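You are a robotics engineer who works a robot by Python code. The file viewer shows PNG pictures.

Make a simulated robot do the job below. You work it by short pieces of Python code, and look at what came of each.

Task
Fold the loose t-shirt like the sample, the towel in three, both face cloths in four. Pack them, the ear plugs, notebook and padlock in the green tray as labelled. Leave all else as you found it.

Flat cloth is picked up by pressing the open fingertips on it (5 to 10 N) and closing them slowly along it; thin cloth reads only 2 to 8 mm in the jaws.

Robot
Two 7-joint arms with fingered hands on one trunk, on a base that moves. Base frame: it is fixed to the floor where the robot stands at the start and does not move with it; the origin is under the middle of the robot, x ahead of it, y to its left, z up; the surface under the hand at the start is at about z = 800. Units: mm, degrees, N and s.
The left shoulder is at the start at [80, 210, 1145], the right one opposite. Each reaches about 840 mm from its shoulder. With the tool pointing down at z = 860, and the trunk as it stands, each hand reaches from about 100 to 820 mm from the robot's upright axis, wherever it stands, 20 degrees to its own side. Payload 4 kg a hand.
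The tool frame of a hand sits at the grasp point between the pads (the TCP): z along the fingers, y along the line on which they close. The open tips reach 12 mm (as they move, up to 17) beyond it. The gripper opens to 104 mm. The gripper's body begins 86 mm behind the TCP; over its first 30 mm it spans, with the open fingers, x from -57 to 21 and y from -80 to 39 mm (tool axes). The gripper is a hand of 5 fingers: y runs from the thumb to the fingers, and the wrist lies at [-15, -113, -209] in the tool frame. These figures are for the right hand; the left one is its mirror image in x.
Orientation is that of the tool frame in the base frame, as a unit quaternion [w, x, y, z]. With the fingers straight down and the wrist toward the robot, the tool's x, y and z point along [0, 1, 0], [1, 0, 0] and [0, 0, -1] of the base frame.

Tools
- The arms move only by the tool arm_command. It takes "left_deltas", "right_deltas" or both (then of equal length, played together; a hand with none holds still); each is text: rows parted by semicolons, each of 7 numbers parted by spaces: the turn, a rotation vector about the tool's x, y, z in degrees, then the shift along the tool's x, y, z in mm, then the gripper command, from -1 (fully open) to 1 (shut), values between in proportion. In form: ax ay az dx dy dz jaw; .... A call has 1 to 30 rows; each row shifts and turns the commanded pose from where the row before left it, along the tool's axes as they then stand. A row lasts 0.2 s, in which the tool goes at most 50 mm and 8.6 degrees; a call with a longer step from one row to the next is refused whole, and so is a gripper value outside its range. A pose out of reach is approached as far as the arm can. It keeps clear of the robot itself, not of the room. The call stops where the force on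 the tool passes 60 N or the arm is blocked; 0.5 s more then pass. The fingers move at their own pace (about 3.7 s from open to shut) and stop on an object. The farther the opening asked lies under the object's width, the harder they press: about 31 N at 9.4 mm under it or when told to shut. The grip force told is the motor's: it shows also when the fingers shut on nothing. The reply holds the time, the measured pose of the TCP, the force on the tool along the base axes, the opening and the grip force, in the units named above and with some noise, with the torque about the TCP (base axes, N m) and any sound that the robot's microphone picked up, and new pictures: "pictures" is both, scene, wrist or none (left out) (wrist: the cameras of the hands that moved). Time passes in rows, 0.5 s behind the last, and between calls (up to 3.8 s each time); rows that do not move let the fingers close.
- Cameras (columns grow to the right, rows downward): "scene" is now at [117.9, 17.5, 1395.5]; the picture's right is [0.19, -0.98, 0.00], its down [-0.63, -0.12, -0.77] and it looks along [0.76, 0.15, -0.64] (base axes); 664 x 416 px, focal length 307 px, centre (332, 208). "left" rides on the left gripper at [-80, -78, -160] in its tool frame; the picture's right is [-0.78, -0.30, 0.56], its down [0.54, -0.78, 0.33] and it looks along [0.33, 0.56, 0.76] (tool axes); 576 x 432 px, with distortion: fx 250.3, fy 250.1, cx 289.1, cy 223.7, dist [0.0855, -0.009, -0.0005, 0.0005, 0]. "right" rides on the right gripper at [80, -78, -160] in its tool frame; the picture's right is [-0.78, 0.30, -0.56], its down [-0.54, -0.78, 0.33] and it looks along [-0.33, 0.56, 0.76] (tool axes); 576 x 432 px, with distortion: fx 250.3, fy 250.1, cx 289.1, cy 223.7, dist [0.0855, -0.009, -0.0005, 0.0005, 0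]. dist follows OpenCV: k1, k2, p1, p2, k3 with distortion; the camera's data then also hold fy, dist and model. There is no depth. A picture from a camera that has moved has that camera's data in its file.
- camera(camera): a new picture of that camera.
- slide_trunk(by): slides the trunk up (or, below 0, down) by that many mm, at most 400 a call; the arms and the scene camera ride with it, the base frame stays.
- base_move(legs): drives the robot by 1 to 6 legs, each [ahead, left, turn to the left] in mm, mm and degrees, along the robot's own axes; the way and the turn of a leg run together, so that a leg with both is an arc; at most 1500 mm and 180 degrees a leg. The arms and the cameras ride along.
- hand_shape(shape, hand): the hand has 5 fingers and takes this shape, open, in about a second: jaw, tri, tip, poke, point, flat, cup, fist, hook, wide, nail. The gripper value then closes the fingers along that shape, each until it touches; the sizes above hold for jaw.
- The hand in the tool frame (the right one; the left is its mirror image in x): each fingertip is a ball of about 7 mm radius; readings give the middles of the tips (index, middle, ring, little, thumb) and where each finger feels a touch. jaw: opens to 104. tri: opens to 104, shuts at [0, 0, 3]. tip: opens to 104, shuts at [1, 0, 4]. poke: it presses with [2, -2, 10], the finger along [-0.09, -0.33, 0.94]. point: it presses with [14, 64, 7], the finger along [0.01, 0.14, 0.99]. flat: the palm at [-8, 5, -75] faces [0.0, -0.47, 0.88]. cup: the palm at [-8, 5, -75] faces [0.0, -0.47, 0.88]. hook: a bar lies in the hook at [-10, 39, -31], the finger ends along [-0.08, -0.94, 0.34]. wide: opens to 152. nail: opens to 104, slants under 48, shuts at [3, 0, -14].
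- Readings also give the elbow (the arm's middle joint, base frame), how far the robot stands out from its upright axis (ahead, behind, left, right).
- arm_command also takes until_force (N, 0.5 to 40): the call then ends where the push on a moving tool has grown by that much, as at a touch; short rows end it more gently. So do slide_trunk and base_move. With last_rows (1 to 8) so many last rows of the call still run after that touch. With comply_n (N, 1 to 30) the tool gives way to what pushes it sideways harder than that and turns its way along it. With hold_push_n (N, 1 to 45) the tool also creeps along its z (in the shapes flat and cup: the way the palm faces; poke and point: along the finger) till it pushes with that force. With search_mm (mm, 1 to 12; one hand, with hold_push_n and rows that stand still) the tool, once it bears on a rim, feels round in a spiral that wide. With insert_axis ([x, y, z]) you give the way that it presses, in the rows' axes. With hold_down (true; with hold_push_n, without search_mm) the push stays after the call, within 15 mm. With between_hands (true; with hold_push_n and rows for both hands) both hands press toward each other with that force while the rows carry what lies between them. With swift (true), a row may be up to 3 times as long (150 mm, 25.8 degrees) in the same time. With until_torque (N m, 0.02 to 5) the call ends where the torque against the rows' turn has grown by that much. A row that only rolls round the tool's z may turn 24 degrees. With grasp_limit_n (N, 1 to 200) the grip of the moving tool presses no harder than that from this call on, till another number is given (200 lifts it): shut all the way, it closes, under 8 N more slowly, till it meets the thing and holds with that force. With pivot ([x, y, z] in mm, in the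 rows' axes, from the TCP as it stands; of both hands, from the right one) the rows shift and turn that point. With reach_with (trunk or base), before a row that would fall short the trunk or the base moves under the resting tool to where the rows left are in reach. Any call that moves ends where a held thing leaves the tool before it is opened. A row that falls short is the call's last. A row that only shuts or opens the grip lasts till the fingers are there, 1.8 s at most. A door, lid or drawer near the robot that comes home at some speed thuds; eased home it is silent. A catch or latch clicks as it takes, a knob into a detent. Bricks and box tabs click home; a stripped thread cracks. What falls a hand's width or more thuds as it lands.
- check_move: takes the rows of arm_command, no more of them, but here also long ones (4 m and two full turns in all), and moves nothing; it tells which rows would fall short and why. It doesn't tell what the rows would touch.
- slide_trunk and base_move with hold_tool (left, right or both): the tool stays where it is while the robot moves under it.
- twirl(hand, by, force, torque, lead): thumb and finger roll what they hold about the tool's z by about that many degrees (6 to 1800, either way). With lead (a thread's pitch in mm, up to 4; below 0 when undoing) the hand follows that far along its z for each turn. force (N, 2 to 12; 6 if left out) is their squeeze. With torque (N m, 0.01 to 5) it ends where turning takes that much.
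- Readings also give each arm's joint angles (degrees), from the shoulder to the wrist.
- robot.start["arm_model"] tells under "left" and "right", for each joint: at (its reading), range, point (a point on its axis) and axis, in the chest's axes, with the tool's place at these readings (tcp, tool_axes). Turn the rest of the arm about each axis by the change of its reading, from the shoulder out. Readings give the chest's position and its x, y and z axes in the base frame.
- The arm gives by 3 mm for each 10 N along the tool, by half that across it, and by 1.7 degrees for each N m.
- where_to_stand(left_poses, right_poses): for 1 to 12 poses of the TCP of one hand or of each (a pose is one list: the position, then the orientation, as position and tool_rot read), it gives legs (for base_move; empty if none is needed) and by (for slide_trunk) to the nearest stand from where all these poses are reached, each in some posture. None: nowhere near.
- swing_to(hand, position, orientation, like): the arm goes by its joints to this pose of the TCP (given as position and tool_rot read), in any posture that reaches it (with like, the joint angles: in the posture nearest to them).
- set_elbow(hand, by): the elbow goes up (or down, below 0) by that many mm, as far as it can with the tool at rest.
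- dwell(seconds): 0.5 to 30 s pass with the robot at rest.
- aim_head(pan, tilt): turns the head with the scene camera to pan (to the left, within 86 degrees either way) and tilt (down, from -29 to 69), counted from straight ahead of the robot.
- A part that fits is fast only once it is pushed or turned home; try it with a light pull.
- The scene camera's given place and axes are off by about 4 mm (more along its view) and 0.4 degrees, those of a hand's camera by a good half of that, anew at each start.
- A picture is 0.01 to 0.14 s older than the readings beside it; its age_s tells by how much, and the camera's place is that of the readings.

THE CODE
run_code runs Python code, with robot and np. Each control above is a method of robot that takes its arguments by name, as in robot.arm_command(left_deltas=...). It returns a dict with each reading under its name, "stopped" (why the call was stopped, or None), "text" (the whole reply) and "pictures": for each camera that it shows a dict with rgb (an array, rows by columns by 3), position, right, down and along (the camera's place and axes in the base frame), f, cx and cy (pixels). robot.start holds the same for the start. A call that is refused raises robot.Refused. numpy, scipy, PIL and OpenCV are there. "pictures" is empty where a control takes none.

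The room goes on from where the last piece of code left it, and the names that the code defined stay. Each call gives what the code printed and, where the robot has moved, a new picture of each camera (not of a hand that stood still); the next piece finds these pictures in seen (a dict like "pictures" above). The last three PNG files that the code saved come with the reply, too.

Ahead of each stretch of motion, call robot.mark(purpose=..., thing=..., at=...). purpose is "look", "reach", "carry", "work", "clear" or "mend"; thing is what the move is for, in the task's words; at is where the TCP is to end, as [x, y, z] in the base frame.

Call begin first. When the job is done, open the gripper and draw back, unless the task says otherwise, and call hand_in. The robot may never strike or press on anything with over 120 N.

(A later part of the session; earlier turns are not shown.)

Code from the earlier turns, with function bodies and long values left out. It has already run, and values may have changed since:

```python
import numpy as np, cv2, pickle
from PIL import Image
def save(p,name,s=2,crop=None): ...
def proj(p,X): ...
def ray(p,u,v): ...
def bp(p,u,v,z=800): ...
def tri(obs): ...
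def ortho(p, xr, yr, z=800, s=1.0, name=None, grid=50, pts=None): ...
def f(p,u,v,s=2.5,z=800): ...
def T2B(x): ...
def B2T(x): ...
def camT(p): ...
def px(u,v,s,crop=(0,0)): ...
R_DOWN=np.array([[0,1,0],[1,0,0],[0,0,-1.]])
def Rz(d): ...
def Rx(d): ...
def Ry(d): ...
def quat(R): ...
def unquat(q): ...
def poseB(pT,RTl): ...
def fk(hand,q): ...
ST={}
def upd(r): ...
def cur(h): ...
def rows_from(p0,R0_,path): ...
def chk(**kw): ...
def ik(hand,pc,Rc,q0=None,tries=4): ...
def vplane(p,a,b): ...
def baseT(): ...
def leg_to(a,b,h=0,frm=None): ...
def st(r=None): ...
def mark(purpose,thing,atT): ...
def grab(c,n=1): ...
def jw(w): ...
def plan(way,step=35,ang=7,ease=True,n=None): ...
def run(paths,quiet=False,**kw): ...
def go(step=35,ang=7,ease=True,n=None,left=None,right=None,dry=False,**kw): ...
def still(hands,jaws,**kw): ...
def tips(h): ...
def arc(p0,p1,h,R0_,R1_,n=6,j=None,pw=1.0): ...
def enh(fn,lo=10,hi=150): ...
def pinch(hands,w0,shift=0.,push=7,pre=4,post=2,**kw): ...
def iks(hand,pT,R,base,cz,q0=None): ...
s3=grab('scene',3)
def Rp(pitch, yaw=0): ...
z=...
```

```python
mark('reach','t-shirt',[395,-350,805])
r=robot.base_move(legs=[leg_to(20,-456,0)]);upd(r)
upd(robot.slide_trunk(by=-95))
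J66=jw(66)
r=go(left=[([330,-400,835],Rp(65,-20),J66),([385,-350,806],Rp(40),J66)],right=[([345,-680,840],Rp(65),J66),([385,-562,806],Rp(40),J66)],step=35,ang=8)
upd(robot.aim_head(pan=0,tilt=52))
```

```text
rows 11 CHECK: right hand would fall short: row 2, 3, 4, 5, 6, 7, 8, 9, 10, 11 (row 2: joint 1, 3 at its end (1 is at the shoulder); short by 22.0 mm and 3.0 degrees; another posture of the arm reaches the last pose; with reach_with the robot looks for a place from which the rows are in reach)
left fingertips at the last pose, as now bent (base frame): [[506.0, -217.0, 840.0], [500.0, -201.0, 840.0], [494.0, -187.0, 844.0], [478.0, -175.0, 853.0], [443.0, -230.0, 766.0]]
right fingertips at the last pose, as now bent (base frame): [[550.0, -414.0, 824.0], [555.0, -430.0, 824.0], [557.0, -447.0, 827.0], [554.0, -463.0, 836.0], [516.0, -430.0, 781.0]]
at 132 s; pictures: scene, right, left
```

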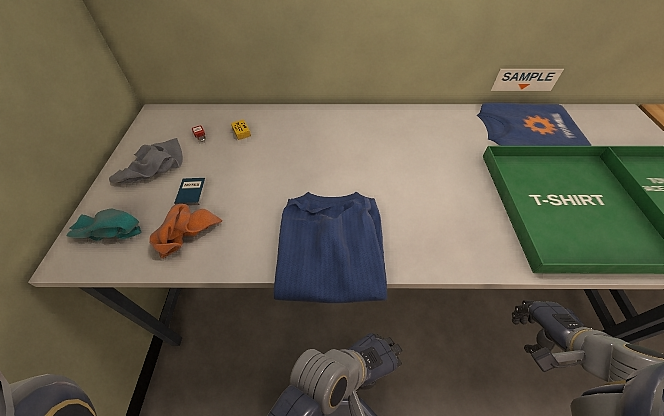

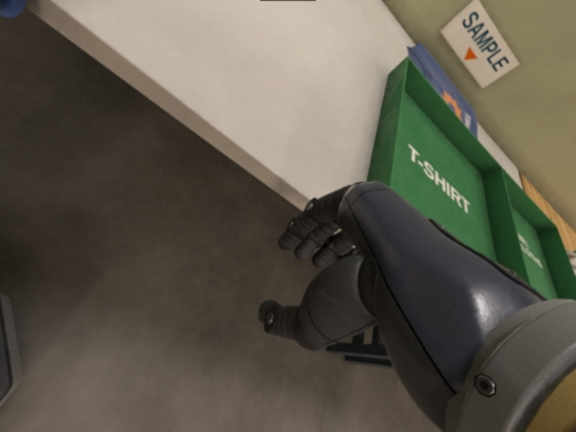

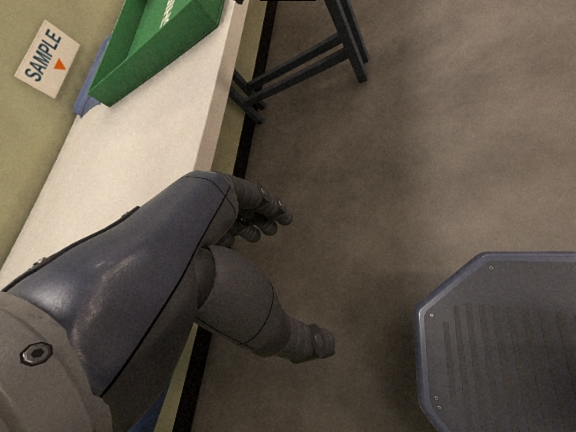

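```python
st()
def trychk(**way):
    pa=plan(way,35,8);N=len(next(iter(pa.values())))
    sub={h:[p[i] for i in sorted(set(np.linspace(0,N-1,min(N,30)).round().astype(int)))] for h,p in pa.items()}
    t=chk(**sub);print(N,[l[:330] for l in t.split('\n') if 'fingertips' not in l])
trychk(right=[([400,-680,860],Rp(90),J66),([390,-590,835],Rp(70),J66),([385,-562,806],Rp(40),J66)])
trychk(right=[([400,-720,865],Rp(90,15),J66),([385,-580,850],Rp(85,10),J66),([380,-562,830],Rp(65),J66),([385,-562,806],Rp(40),J66)])
def swingsim(h,pT,R,q0=None):
    base=baseT();cz=ST['chest position'][2];Rb=Rz(-base[2])
    q1,e=ik(h,Rb@(np.array(pT,float)-[base[0],base[1],cz]),Rb@R,q0);qa=np.array(ST[h+'_joint angles'])
    print(q1.round(),round(e,1))
    for s in np.linspace(0,1,9):
        p,_,pts=fk(h,qa+(q1-qa)*s);o=np.array([base[0],base[1],cz])
        print((Rb.T@p+o).round(),'wrist',(Rb.T@pts[5]+o).round(),'elbow',(Rb.T@pts[3]+o).round())
    return q1
q1=swingsim('right',[370,-562,810],Rp(40),[10,-10,-30,85,30,30,30])
```

```text
left [ 249.7 -549.2  822.9] rv [  0.4   0.3 -60.3] F [ 0.6  0.2 -0.7] w 84.4 gf 0.1 elb [ -50. -286. 1048.] q [18, -29, -53, 102, -3, -52, -35]
right [ 320.9 -869.3  863.8] rv [ 0.2 -0.1 -0. ] F [1.2 3.3 1. ] w 39.8 gf 0.1 elb [  21. -960. 1298.] q [104, 86, -145, 106, -6, -11, 82]
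base [ 2.540e+01 -4.612e+02 -1.000e-01] chest z 1303.4 t 131.6
14 ['right hand would fall short: row 9, 10, 11, 12, 13, 14 (row 9: joint 3 at its end (1 is at the shoulder); short by 20.0 mm and 4.0 degrees; another posture of the arm reaches the last pose; with reach_with the robot looks for a place from which the rows are in reach)']
16 ['right hand would fall short: row 11, 12, 13, 14, 15, 16 (row 11: joint 3 at its end (1 is at the shoulder); short by 4.0 mm and 2.0 degrees; another posture of the arm reaches the last pose; with reach_with the robot looks for a place from which the rows are in reach)']
[-12. -29. -18.  73.  37.  52. -34.] 0.0
[ 318. -869.  865.] wrist [ 204. -884. 1074.] elbow [  18. -961. 1298.]
[ 467. -732.  916.] wrist [ 312. -823. 1073.] elbow [  89. -961. 1220.]
[ 546. -590. 1002.] wrist [ 382. -744. 1083.] elbow [ 151. -924. 1148.]
[ 573. -487. 1089.] wrist [ 416. -667. 1089.] elbow [ 187. -861. 1086.]
[ 578. -434. 1141.] wrist [ 420. -601. 1077.] elbow [ 187. -787. 1039.]
[ 572. -419. 1130.] wrist [ 395. -550. 1039.] elbow [ 150. -722. 1011.]
[ 546. -428. 1051.] wrist [ 338. -519.  980.] elbow [  87. -683. 1003.]
[ 478. -467.  928.] wrist [ 247. -522.  912.] elbow [  13. -679. 1017.]
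[ 370. -562.  810.] wrist [ 137. -577.  858.] elbow [ -52. -712. 1049.]
at 132 s; pictures: scene
```

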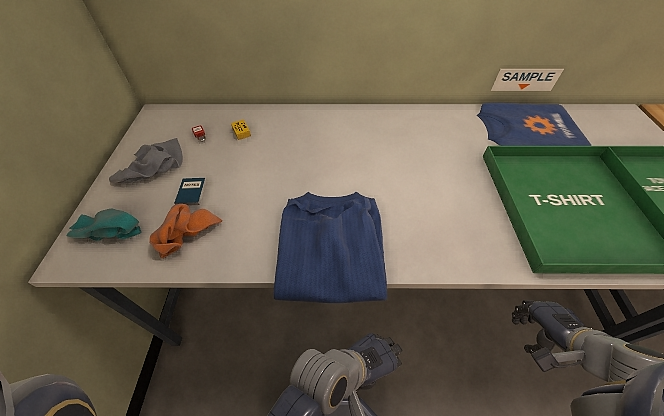

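```python
for via in ([([470,-700,900],Rp(80,0),J66),([470,-580,900],Rp(65),J66),([385,-562,850],Rp(50),J66)],
            [([520,-700,900],Rp(80,0),J66),([540,-580,910],Rp(65),J66),([400,-562,880],Rp(50),J66)],
            [([480,-700,920],Rp(80,-20),J66),([480,-580,930],Rp(60,-20),J66),([385,-562,870],Rp(45,-10),J66)],
            [([400,-700,880],Rp(80,-25),J66),([380,-580,860],Rp(60,-25),J66)],
            [([400,-700,880],Rp(70,30),J66),([380,-580,860],Rp(50,25),J66)]):
    trychk(right=via+[([380,-562,806],Rp(40),J66)])
```

```text
16 ['right hand would fall short: row 13, 14, 15, 16 (row 13: joint 3 at its end (1 is at the shoulder); short by 16.0 mm and 2.0 degrees; another posture of the arm reaches the last pose; with reach_with the robot looks for a place from which the rows are in reach)']
19 ['right hand would fall short: row 16, 17, 18, 19 (row 16: joint 3 at its end (1 is at the shoulder); short by 32.0 mm and 3.0 degrees; another posture of the arm reaches the last pose; with reach_with the robot looks for a place from which the rows are in reach)']
17 ['right hand would fall short: row 13, 14, 15, 16, 17 (row 13: the arm would meet the other arm; short by 35.0 mm and 4.0 degrees; another posture of the arm reaches the last pose; with reach_with the robot looks for a place from which the rows are in reach)']
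14 ['right hand would fall short: row 9, 10, 11, 12, 13 (row 9: the arm would meet the other arm; short by 21.0 mm and 4.0 degrees; another posture of the arm reaches the last pose; with reach_with the robot looks for a place from which the rows are in reach)']
14 ['right hand would fall short: row 8, 9, 10, 11, 12, 13, 14 (row 8: joint 1, 3 at its end (1 is at the shoulder); short by 21.0 mm and 3.0 degrees; another posture of the arm reaches the last pose; with reach_with the robot looks for a place from which the rows are in reach)']
at 132 s; pictures: scene
```

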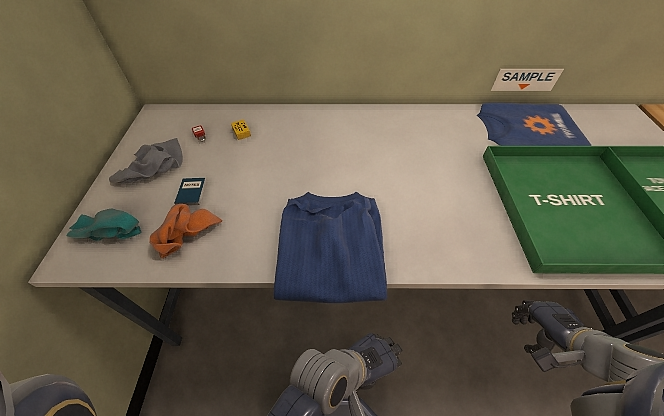

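```python
r=go(left=[([330,-400,835],Rp(65,-20),J66),([380,-350,806],Rp(40),J66)],right=[([450,-750,890],Rp(82),J66),([565,-655,910],Rp(75),J66)],step=35,ang=8)
r=robot.set_elbow(hand='right',by=-200);st(r)
trychk(right=[([480,-610,890],Rp(60),J66),([385,-565,850],Rp(48),J66),([380,-562,806],Rp(40),J66)])
```

```text
left [ 380.  -349.7  805.7] rv [ -0.1 -50.1   0.1] F [ 2.9 -1.2  0.3] w 65.9 gf 0.1 elb [ -52. -222. 1050.] q [-8, -28, -16, 72, 31, 50, -28]
right [ 565.6 -655.2  910.2] rv [ -0.2 -15.   -0.2] F [ 0.2  3.4 -1. ] w 67.5 gf 0.2 elb [ 244. -907. 1179.] q [56, 64, -117, 97, 1, -49, 85]
base [ 2.540e+01 -4.612e+02 -1.000e-01] chest z 1304.8 t 134.4
left [ 380.1 -349.4  806.1] rv [ -0.1 -50.    0. ] F [ 3.2 -0.9 -0.3] w 65.9 gf 0.0 elb [ -53. -223. 1050.] q [-8, -29, -16, 73, 31, 49, -28]
right [ 565.6 -654.1  909.7] rv [ -0.1 -14.9  -0. ] F [ 0.8  1.6 -2.3] w 67.5 gf 0.1 elb [ 112. -695. 1004.] q [40, 6, -44, 97, 0, -50, 6]
base [ 2.540e+01 -4.612e+02 -1.000e-01] chest z 1304.0 t 136.8
9 ['every row is in reach']
at 137 s; pictures: scene, right, left
```

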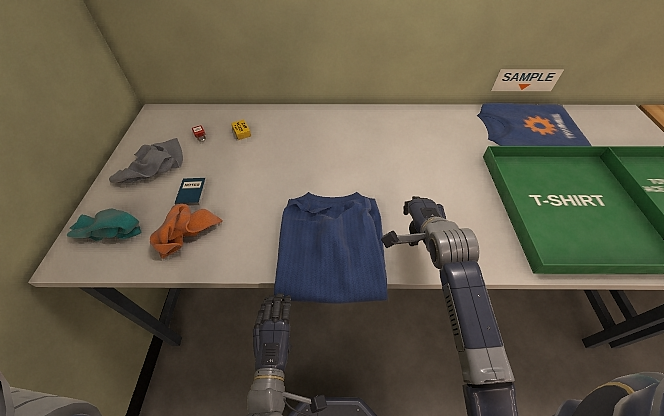

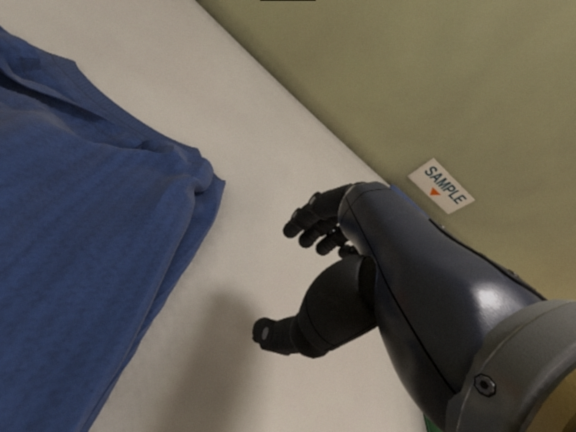

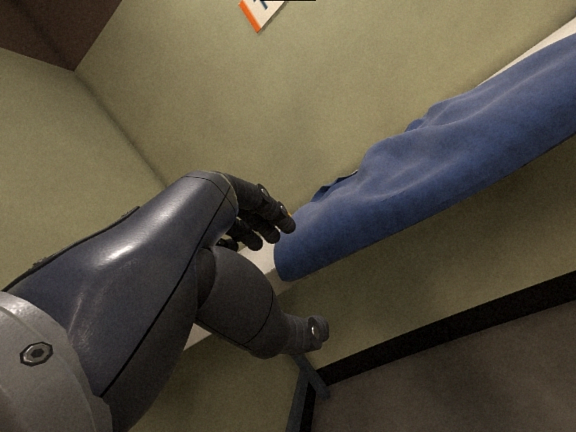

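```python
r=go(right=[([480,-610,890],Rp(60),J66),([385,-565,850],Rp(48),J66),([380,-562,806],Rp(40),J66)],step=30)
l3=grab('left',3);r3=grab('right',3)
def draw(p,pts,name,s=2.5,crop=None,lines=()):
    im=p['rgb'];c=crop or (0,0,im.shape[1],im.shape[0]);im=cv2.resize(np.ascontiguousarray(im[c[1]:c[3],c[0]:c[2]]),None,fx=s,fy=s,interpolation=cv2.INTER_CUBIC)
    im=(np.clip(im/190.,0,1)**.85*255).astype(np.uint8)
    def pp(q): 
        uv=proj(p,q);return None if np.isnan(uv).any() else (int((uv[0]+.5-c[0])*s),int((uv[1]+.5-c[1])*s))
    for q in pts:
        if pp(q): cv2.circle(im,pp(q),5,(255,0,0),1,cv2.LINE_AA)
    for (A,B,col) in lines:
        ps=[pp(np.array(A)+(np.array(B)-np.array(A))*t) for t in np.linspace(0,1,30)];ps=[q for q in ps if q]
        if len(ps)>1: cv2.polylines(im,[np.array(ps)],False,col,1,cv2.LINE_AA)
    Image.fromarray(im).save(name)
Ls=[([422,-300,z],[422,-610,z],c) for z,c in((780,(255,0,0)),(800,(0,255,0)),(820,(255,255,0)))]+[([460,-200,800],[460,-700,800],(255,255,255))]
draw(l3,[], 'a.png',lines=Ls,crop=(150,0,576,400));draw(r3,[],'b.png',lines=Ls,crop=(0,0,426,400))
```

```text
left [ 379.2 -349.   806.4] rv [ -0.1 -50.    0.1] F [ 3.6 -1.1 -0.7] w 65.9 gf 0.1 elb [ -54. -223. 1050.] q [-8, -29, -16, 73, 31, 49, -28]
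right [ 378.8 -562.5  806.6] rv [ -0.1 -50.   -0.1] F [ 2.1  2.6 -2.3] w 67.5 gf 0.1 elb [ -67. -614. 1064.] q [21, -34, -22, 72, -1, 46, -11]
base [ 2.540e+01 -4.612e+02 -1.000e-01] chest z 1303.8 t 139.4
at 139 s; pictures: scene, right, a.png, b.png
```

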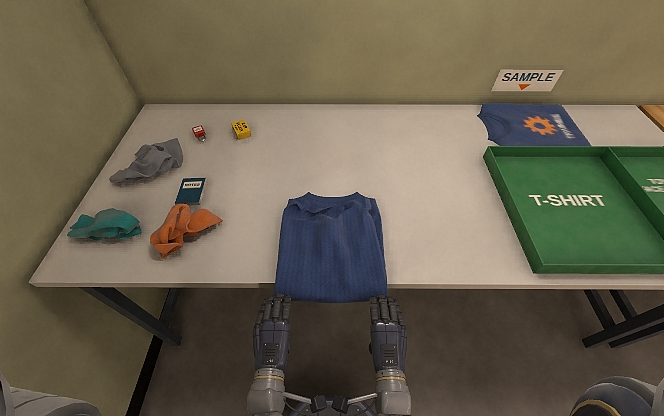

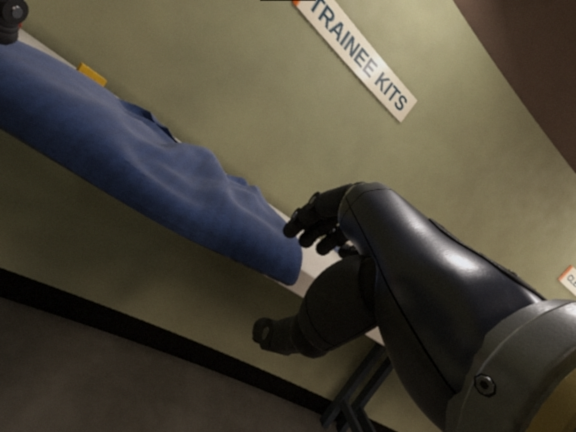

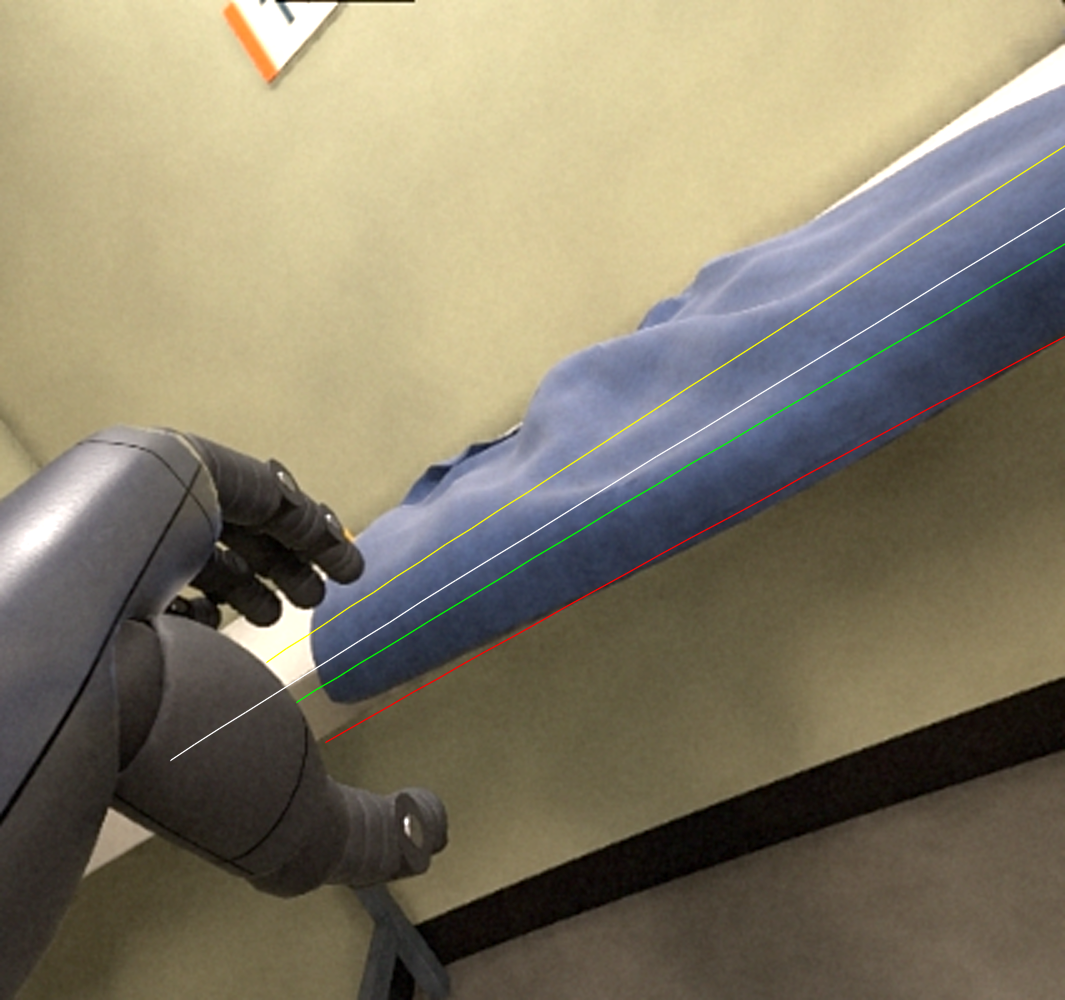

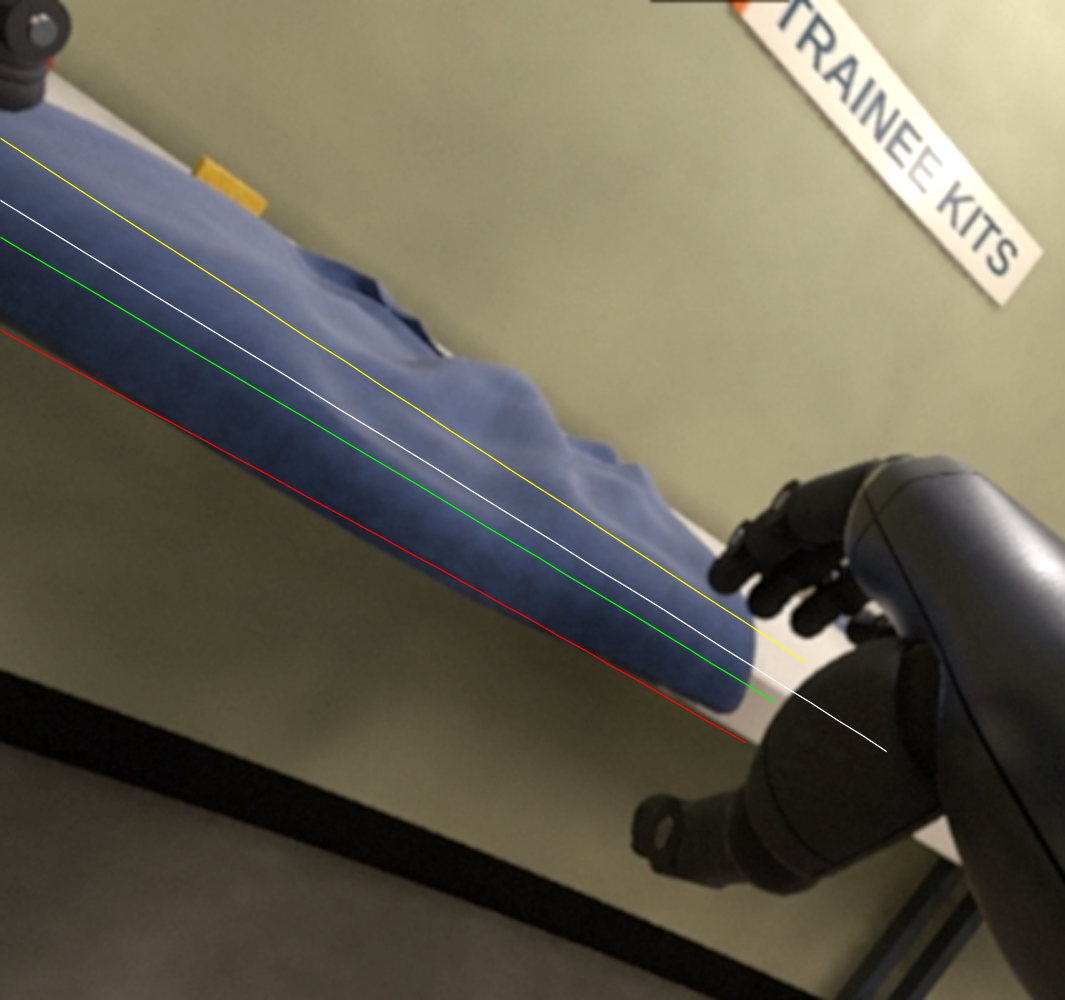

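```python
mark('reach','t-shirt',[446,-348,811])
r=go(left=[([420,-348,801],Rp(30),J66),([459,-348,802],Rp(28),J66)],right=[([420,-564,801],Rp(30),J66),([459,-564,802],Rp(28),J66)],step=18)
print(tips('left'),tips('right'))
```

```text
left [ 459.8 -349.   801.4] rv [ -0.  -61.9  -0.1] F [ 2.8 -0.8 -1.2] w 65.9 gf 0.1 elb [  33. -234. 1013.] q [-9, -11, -16, 51, 27, 63, -20]
right [ 459.8 -564.4  800.9] rv [ -0.  -61.9   0.2] F [ 1.2  3.5 -1.8] w 67.5 gf 0.0 elb [  22. -637. 1017.] q [30, -14, -38, 51, 6, 61, -13]
base [ 2.540e+01 -4.612e+02 -1.000e-01] chest z 1303.8 t 141.8
[[ 482.  -354.8  835.1]
 [ 482.4 -338.5  834.9]
 [ 478.9 -322.   837.1]
 [ 470.1 -305.6  845.2]
 [ 442.8 -349.5  763.5]] [[ 482.5 -558.2  834.5]
 [ 482.1 -574.9  834.6]
 [ 479.4 -591.9  836.2]
 [ 469.4 -607.7  843.5]
 [ 442.5 -565.5  764. ]]
at 142 s; pictures: scene, right, left
```

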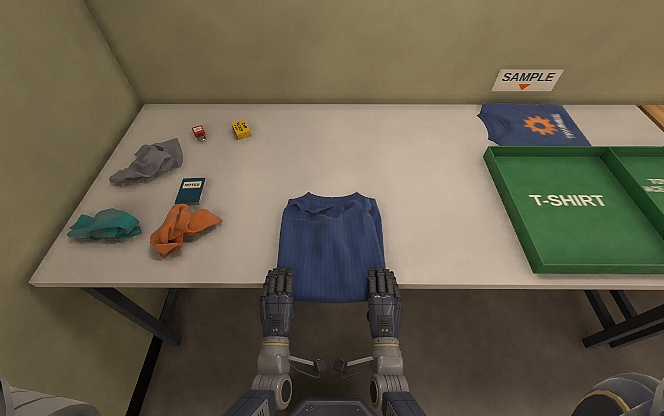

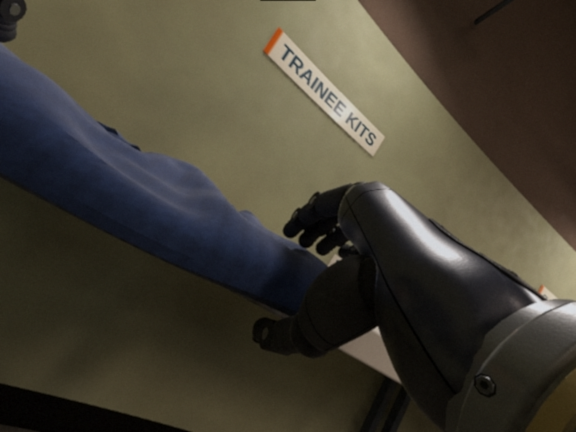

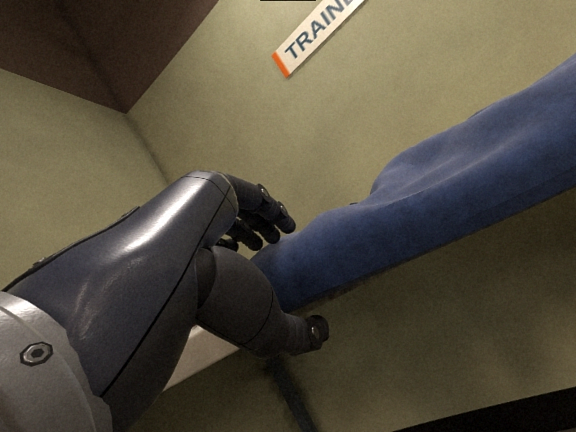

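```python
r=go(left=[([447,-348,815],Rp(28),1)],right=[([447,-564,815],Rp(28),1)],n=11,ease=False,grasp_limit_n=22,quiet=True)
r=still(['left','right'],[1,1,1])
print(tips('left'),tips('right'))
```

```text
left [ 446.5 -347.8  814.5] rv [ -0.  -61.9  -0.1] F [ 5.  -1.  -2.1] w 10.8 gf 22.1 elb [  13. -231. 1019.] q [-9, -15, -15, 57, 26, 61, -21]
right [ 448.  -564.2  816.8] rv [ -0.1 -62.1   0.2] F [ 3.9  3.1 -0.7] w 0.0 gf 21.7 elb [ 1.000e+00 -6.310e+02  1.025e+03] q [27, -18, -32, 57, 3, 59, -12]
base [ 2.540e+01 -4.612e+02 -1.000e-01] chest z 1303.9 t 145.5
[[ 459.  -354.6  825.9]
 [ 456.4 -335.3  823.9]
 [ 452.3 -320.   823.3]
 [ 441.1 -303.9  828.4]
 [ 445.2 -350.2  812.8]] [[ 454.2 -557.7  819.3]
 [ 454.9 -576.6  819.1]
 [ 448.8 -591.5  816.7]
 [ 456.4 -607.5  858.3]
 [ 445.7 -563.   803.4]]
at 146 s; pictures: scene, right, left
```

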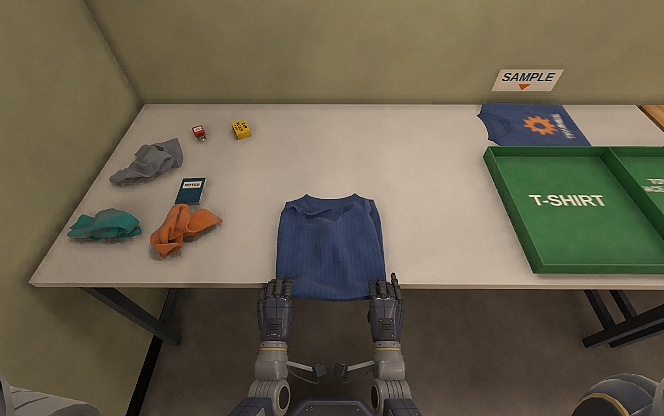

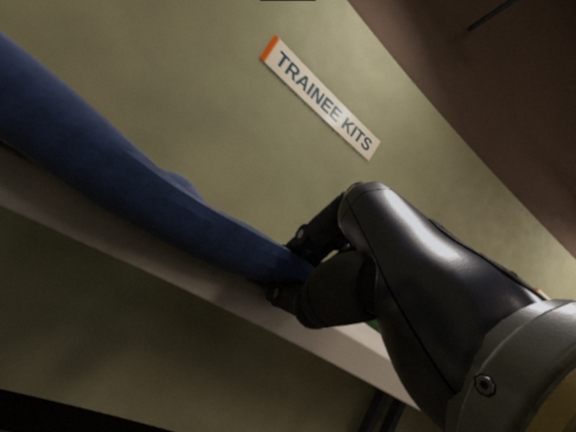

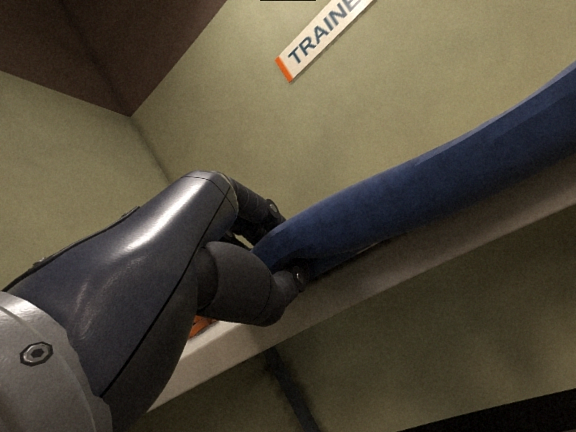

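```python
mark('carry','t-shirt',[425,-348,1020])
r=go(left=[([444,-348,860],Rp(36))],right=[([444,-564,860],Rp(36))],step=12)
print(ST['left_fingertips'],ST['right_fingertips'])
l3=grab('left',3);r3=grab('right',3)
draw(l3,[], 'a.png',s=4,crop=(180,150,440,380));draw(r3,[],'b.png',s=4,crop=(150,150,410,380))
```

```text
left [ 444.  -347.9  859.8] rv [  0.2 -54.1   0.1] F [ 3.8 -2.  -1.7] w 9.8 gf 22.4 elb [ -33. -228. 1037.] q [-8, -24, -14, 80, 32, 41, -32]
right [ 443.5 -564.7  858.6] rv [  0.2 -54.   -0.1] F [ 4.7  4.3 -2.8] w 0.0 gf 21.8 elb [ -45. -616. 1049.] q [23, -29, -26, 80, 0, 38, -12]
base [ 2.540e+01 -4.612e+02 -1.000e-01] chest z 1303.3 t 147.2
[[-6.3, 15.4, 5.7], [12.5, 12.9, 4.2], [28.1, 9.2, 0.3], [43.0, 8.7, -12.1], [-3.3, -2.7, 0.1]] [[6.5, 5.1, 4.3], [-11.4, 4.5, 4.3], [-26.6, -0.9, 0.3], [-43.4, 40.4, -12.1], [1.3, -12.9, 4.2]]
at 147 s; pictures: scene, right, left, a.png, b.png
```

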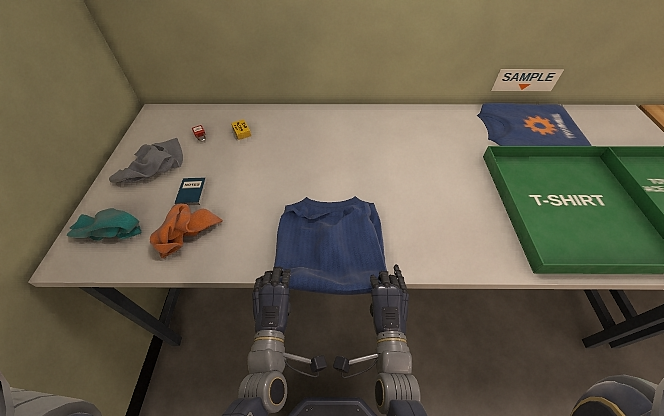

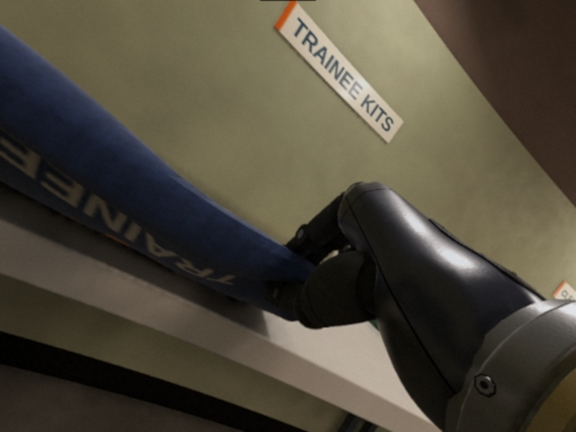

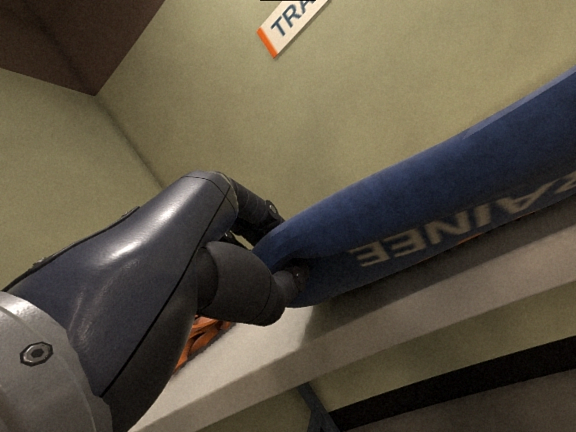

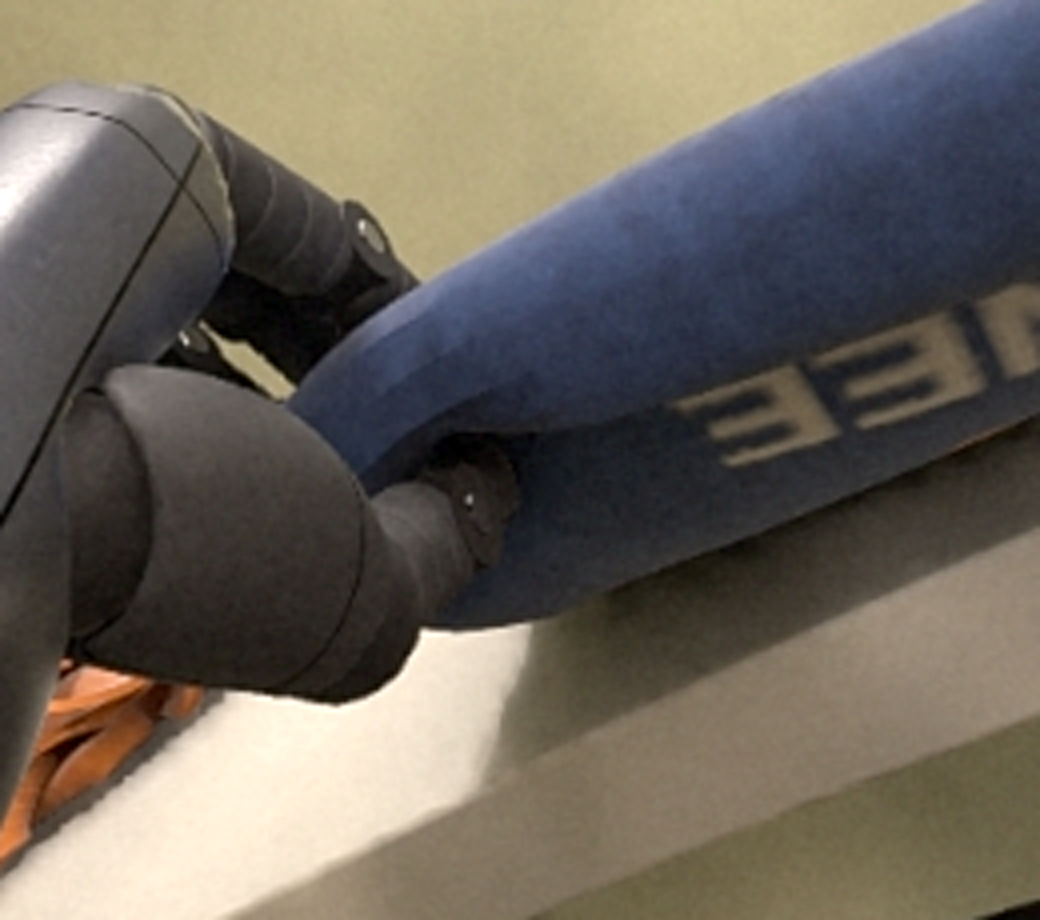

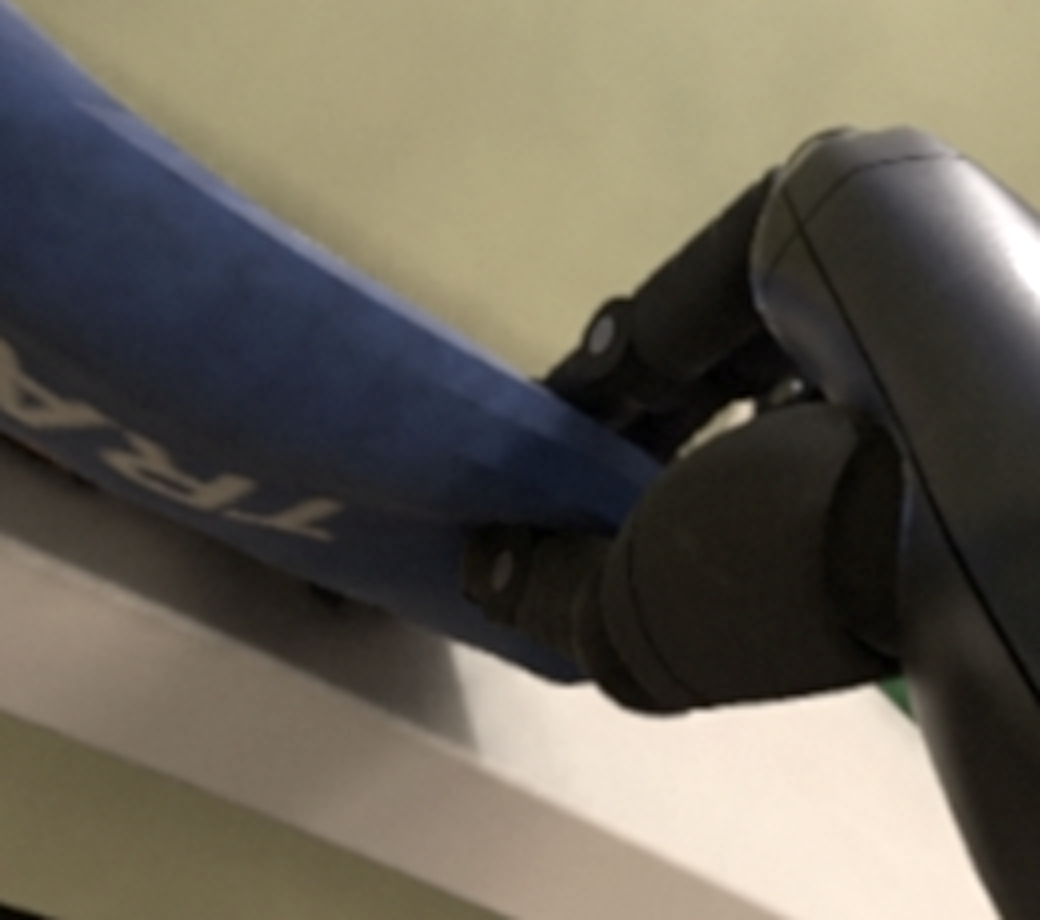

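```python
r=go(left=[([440,-348,940],Rp(52)),([425,-348,1020],Rp(64))],right=[([440,-564,940],Rp(52)),([425,-564,1020],Rp(64))],step=22)
mark('carry','t-shirt',[320,-1087,1020])
a0,b0,h0=baseT()
r=robot.base_move(legs=[leg_to(a0-115,b0,h0)]);st(r)
```

```text
left [ 424.6 -348.  1020.3] rv [  0.2 -26.1  -0.1] F [ 1.2 -0.7 -2.1] w 7.4 gf 21.4 elb [  10. -173. 1030.] q [-40, -20, 5, 132, 145, 60, -141]
right [ 425.5 -563.9 1020.4] rv [  0.1 -26.1  -0.2] F [ 2.6  0.7 -3.6] w 0.0 gf 22.3 elb [   7. -730. 1026.] q [-30, -19, -6, 131, 142, 59, -143]
base [ 2.540e+01 -4.612e+02 -1.000e-01] chest z 1304.2 t 152.8
left [ 309.5 -348.1 1020.2] rv [  0.2 -26.1  -0.1] F [ 1.5 -0.6 -1.2] w 7.4 gf 21.5 elb [-105. -174. 1030.] q [-40, -20, 5, 132, 144, 60, -141]
right [ 310.5 -564.  1019.9] rv [  0.1 -26.1  -0.2] F [ 0.4  5.  -1.7] w 0.0 gf 22.8 elb [-108. -730. 1027.] q [-30, -19, -6, 131, 142, 59, -142]
base [-8.780e+01 -4.626e+02  1.000e-01] chest z 1304.2 t 154.7
at 155 s; pictures: scene, right, left
```

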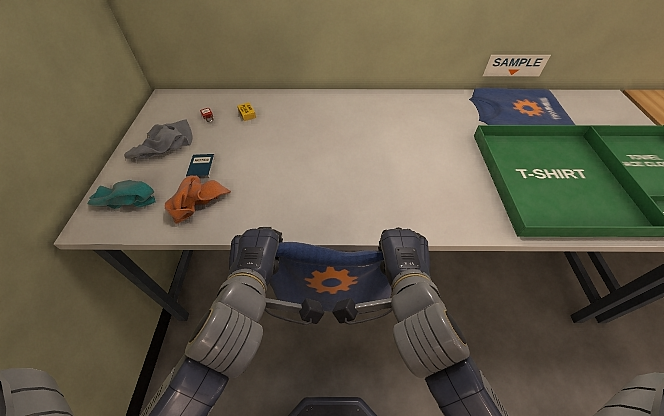

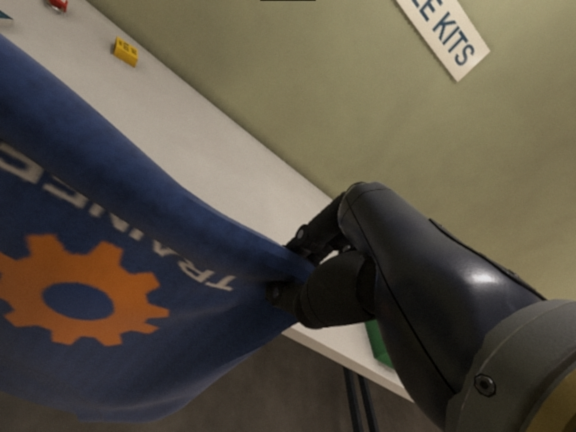

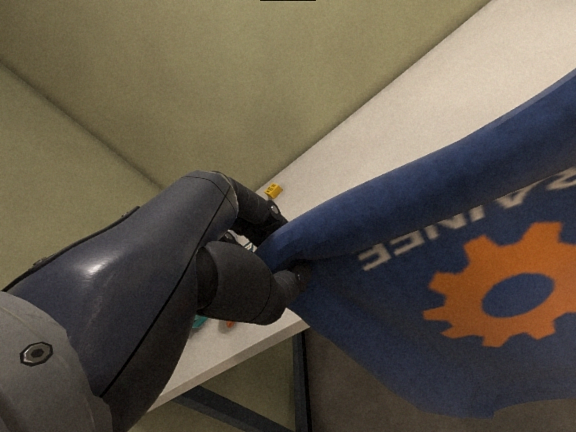

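```python
a0,b0,h0=baseT()
r=robot.base_move(legs=[leg_to(a0+20,b0-739,0)]);st(r)
pl,pr=cur('left')[0],cur('right')[0]
for pt in (90,100,112):
    trychk(left=[(pl+[90,0,-70],Rp(82)),(pl+[175,0,-182],Rp(pt))],right=[(pr+[90,0,-70],Rp(82)),(pr+[175,0,-182],Rp(pt))])
s3=grab('scene',3);ortho(s3,(400,1300),(-1760,-940),z=804,s=1.4,name='a.png');STRAY=s3
```

```text
left [  326.6 -1093.4  1020.4] rv [  0.1 -26.1  -0.7] F [ 2.1 -0.6 -1.2] w 7.4 gf 22.0 elb [ -85. -912. 1030.] q [-40, -20, 5, 132, 144, 60, -141]
right [  324.9 -1309.2  1019.7] rv [  0.1 -26.1  -1. ] F [ 0.7  2.5 -3. ] w 0.0 gf 21.9 elb [  -95. -1468.  1026.] q [-30, -19, -6, 131, 142, 59, -142]
base [-7.4400e+01 -1.1998e+03 -6.0000e-01] chest z 1304.2 t 161.9
9 ['every row is in reach']
9 ['left hand would fall short: row 7 (row 7: joint 5, 7 at its end (1 is at the shoulder); short by 32.0 mm and 4.0 degrees; another posture of the arm reaches the last pose; with reach_with the robot looks for a place from which the rows are in reach)', 'right hand would fall short: row 7 (row 7: joint 5, 7 at its end (1 is at the shoulder); short by 11.0 mm and 2.0 degrees; another posture of the arm reaches the last pose; with reach_with the robot looks for a place from which the rows are in reach)']
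9 ['left hand would fall short: row 6, 8 (row 6: joint 5, 7 at its end (1 is at the shoulder); short by 32.0 mm and 7.0 degrees; another posture of the arm reaches the last pose; with reach_with the robot looks for a place from which the rows are in reach)', 'right hand would fall short: row 6, 8 (row 6: joint 5, 7 at its end (1 is at the shoulder); short by 21.0 mm and 5.0 degrees; another posture of the arm reaches the last pose; with reach_with the robot looks for a place from which the rows are in reach)']
at 162 s; pictures: scene, right, left, a.png
```

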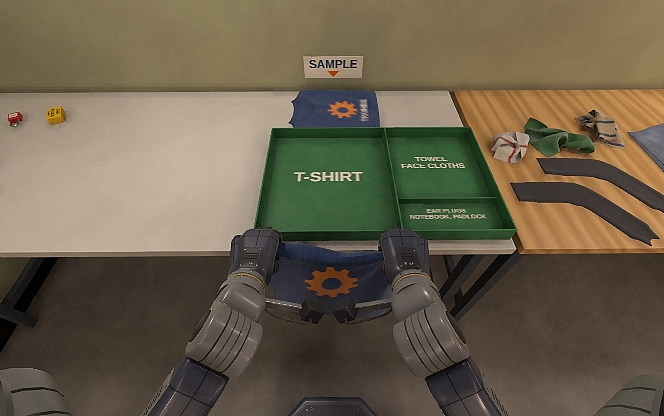

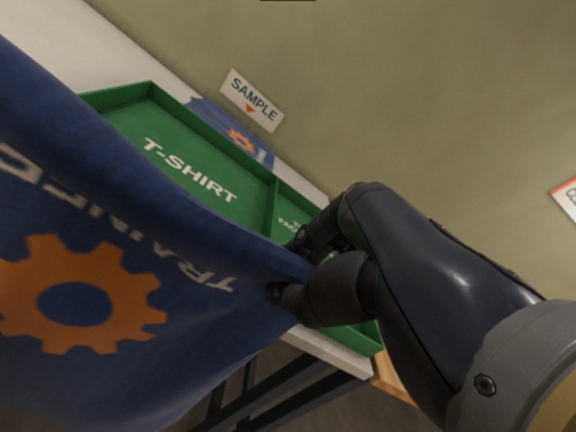

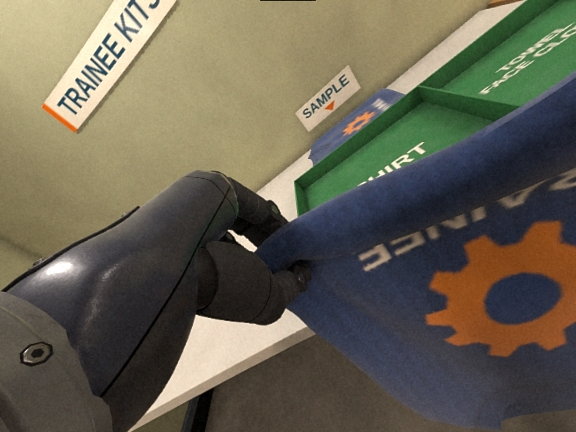

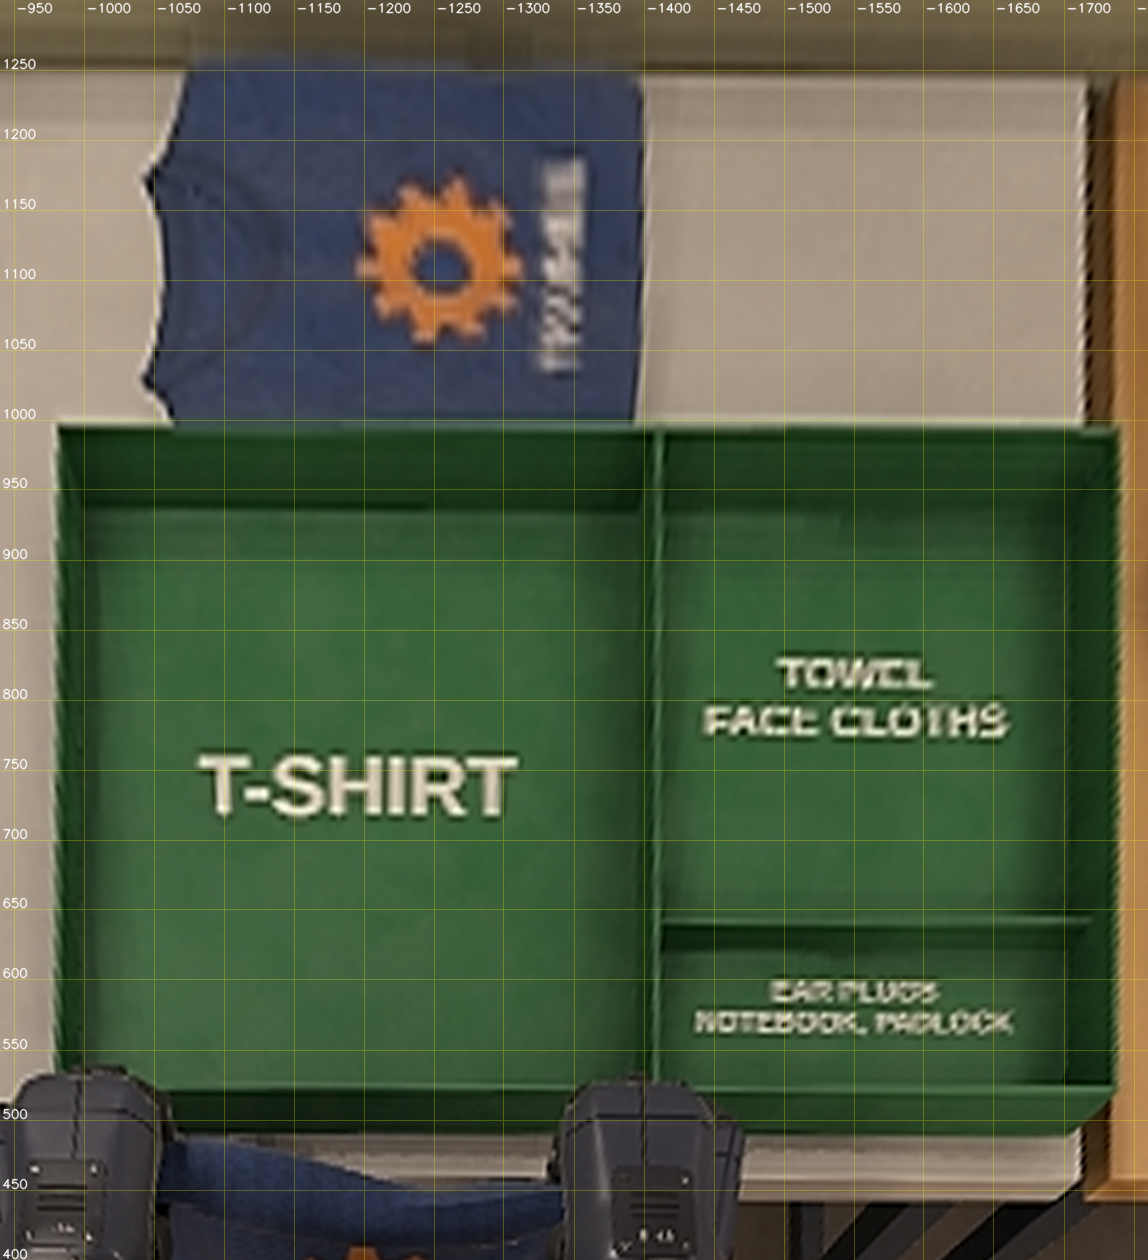

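```python
for via in ([([70,0,-80],55),([130,0,-130],75),([175,0,-182],110)],
            [([40,0,-90],48),([110,0,-110],60),([150,0,-140],85),([175,0,-182],110)],
            [([100,0,-60],64),([160,0,-120],80),([200,0,-182],110)],
            [([60,0,-40],85),([120,0,-100],105),([150,0,-182],110)],
            [([60,0,-100],70),([100,0,-150],95),([130,0,-182],110)]):
    print(via);trychk(left=[(pl+d,Rp(p)) for d,p in via],right=[(pr+d,Rp(p)) for d,p in via])
```

```text
[([70, 0, -80], 55), ([130, 0, -130], 75), ([175, 0, -182], 110)]
11 ['left hand would fall short: row 9 (row 9: joint 5, 7 at its end (1 is at the shoulder); short by 16.0 mm and 8.0 degrees; another posture of the arm reaches the last pose; with reach_with the robot looks for a place from which the rows are in reach)', 'right hand would fall short: row 9 (row 9: joint 5, 7 at its end (1 is at the shoulder); short by 8.0 mm and 4.0 degrees; another posture of the arm reaches the last pose; with reach_with the robot looks for a place from which the rows are in reach)']
[([40, 0, -90], 48), ([110, 0, -110], 60), ([150, 0, -140], 85), ([175, 0, -182], 110)]
13 ['left hand would fall short: row 10, 12 (row 10: joint 5, 7 at its end (1 is at the shoulder); short by 7.0 mm and 4.0 degrees; another posture of the arm reaches the last pose; with reach_with the robot looks for a place from which the rows are in reach)', 'right hand would fall short: row 11 (row 11: joint 5, 7 at its end (1 is at the shoulder); short by 14.0 mm and 8.0 degrees; another posture of the arm reaches the last pose; with reach_with the robot looks for a place from which the rows are in reach)']
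[([100, 0, -60], 64), ([160, 0, -120], 80), ([200, 0, -182], 110)]
11 ['left hand would fall short: row 8 (row 8: joint 5, 7 at its end (1 is at the shoulder); short by 11.0 mm and 4.0 degrees; another posture of the arm reaches the last pose; with reach_with the robot looks for a place from which the rows are in reach)', 'right hand would fall short: row 9 (row 9: joint 5, 7 at its end (1 is at the shoulder); short by 19.0 mm and 8.0 degrees; another posture of the arm reaches the last pose; with reach_with the robot looks for a place from which the rows are in reach)']
[([60, 0, -40], 85), ([120, 0, -100], 105), ([150, 0, -182], 110)]
9 ['left hand would fall short: row 5, 6 (row 5: joint 5, 7 at its end (1 is at the shoulder); short by 34.0 mm and 8.0 degrees; another posture of the arm reaches the last pose; with reach_with the robot looks for a place from which the rows are in reach)', 'right hand would fall short: row 5, 6 (row 5: joint 5, 7 at its end (1 is at the shoulder); short by 23.0 mm and 5.0 degrees; another posture of the arm reaches the last pose; with reach_with the robot looks for a place from which the rows are in reach)']
[([60, 0, -100], 70), ([100, 0, -150], 95), ([130, 0, -182], 110)]
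10 ['left hand would fall short: row 8, 10 (row 8: joint 5, 7 at its end (1 is at the shoulder); short by 20.0 mm and 8.0 degrees; another posture of the arm reaches the last pose; with reach_with the robot looks for a place from which the rows are in reach)', 'right hand would fall short: row 8 (row 8: joint 5, 7 at its end (1 is at the shoulder); short by 10.0 mm and 4.0 degrees; another posture of the arm reaches the last pose; with reach_with the robot looks for a place from which the rows are in reach)']
at 167 s; pictures: scene
```

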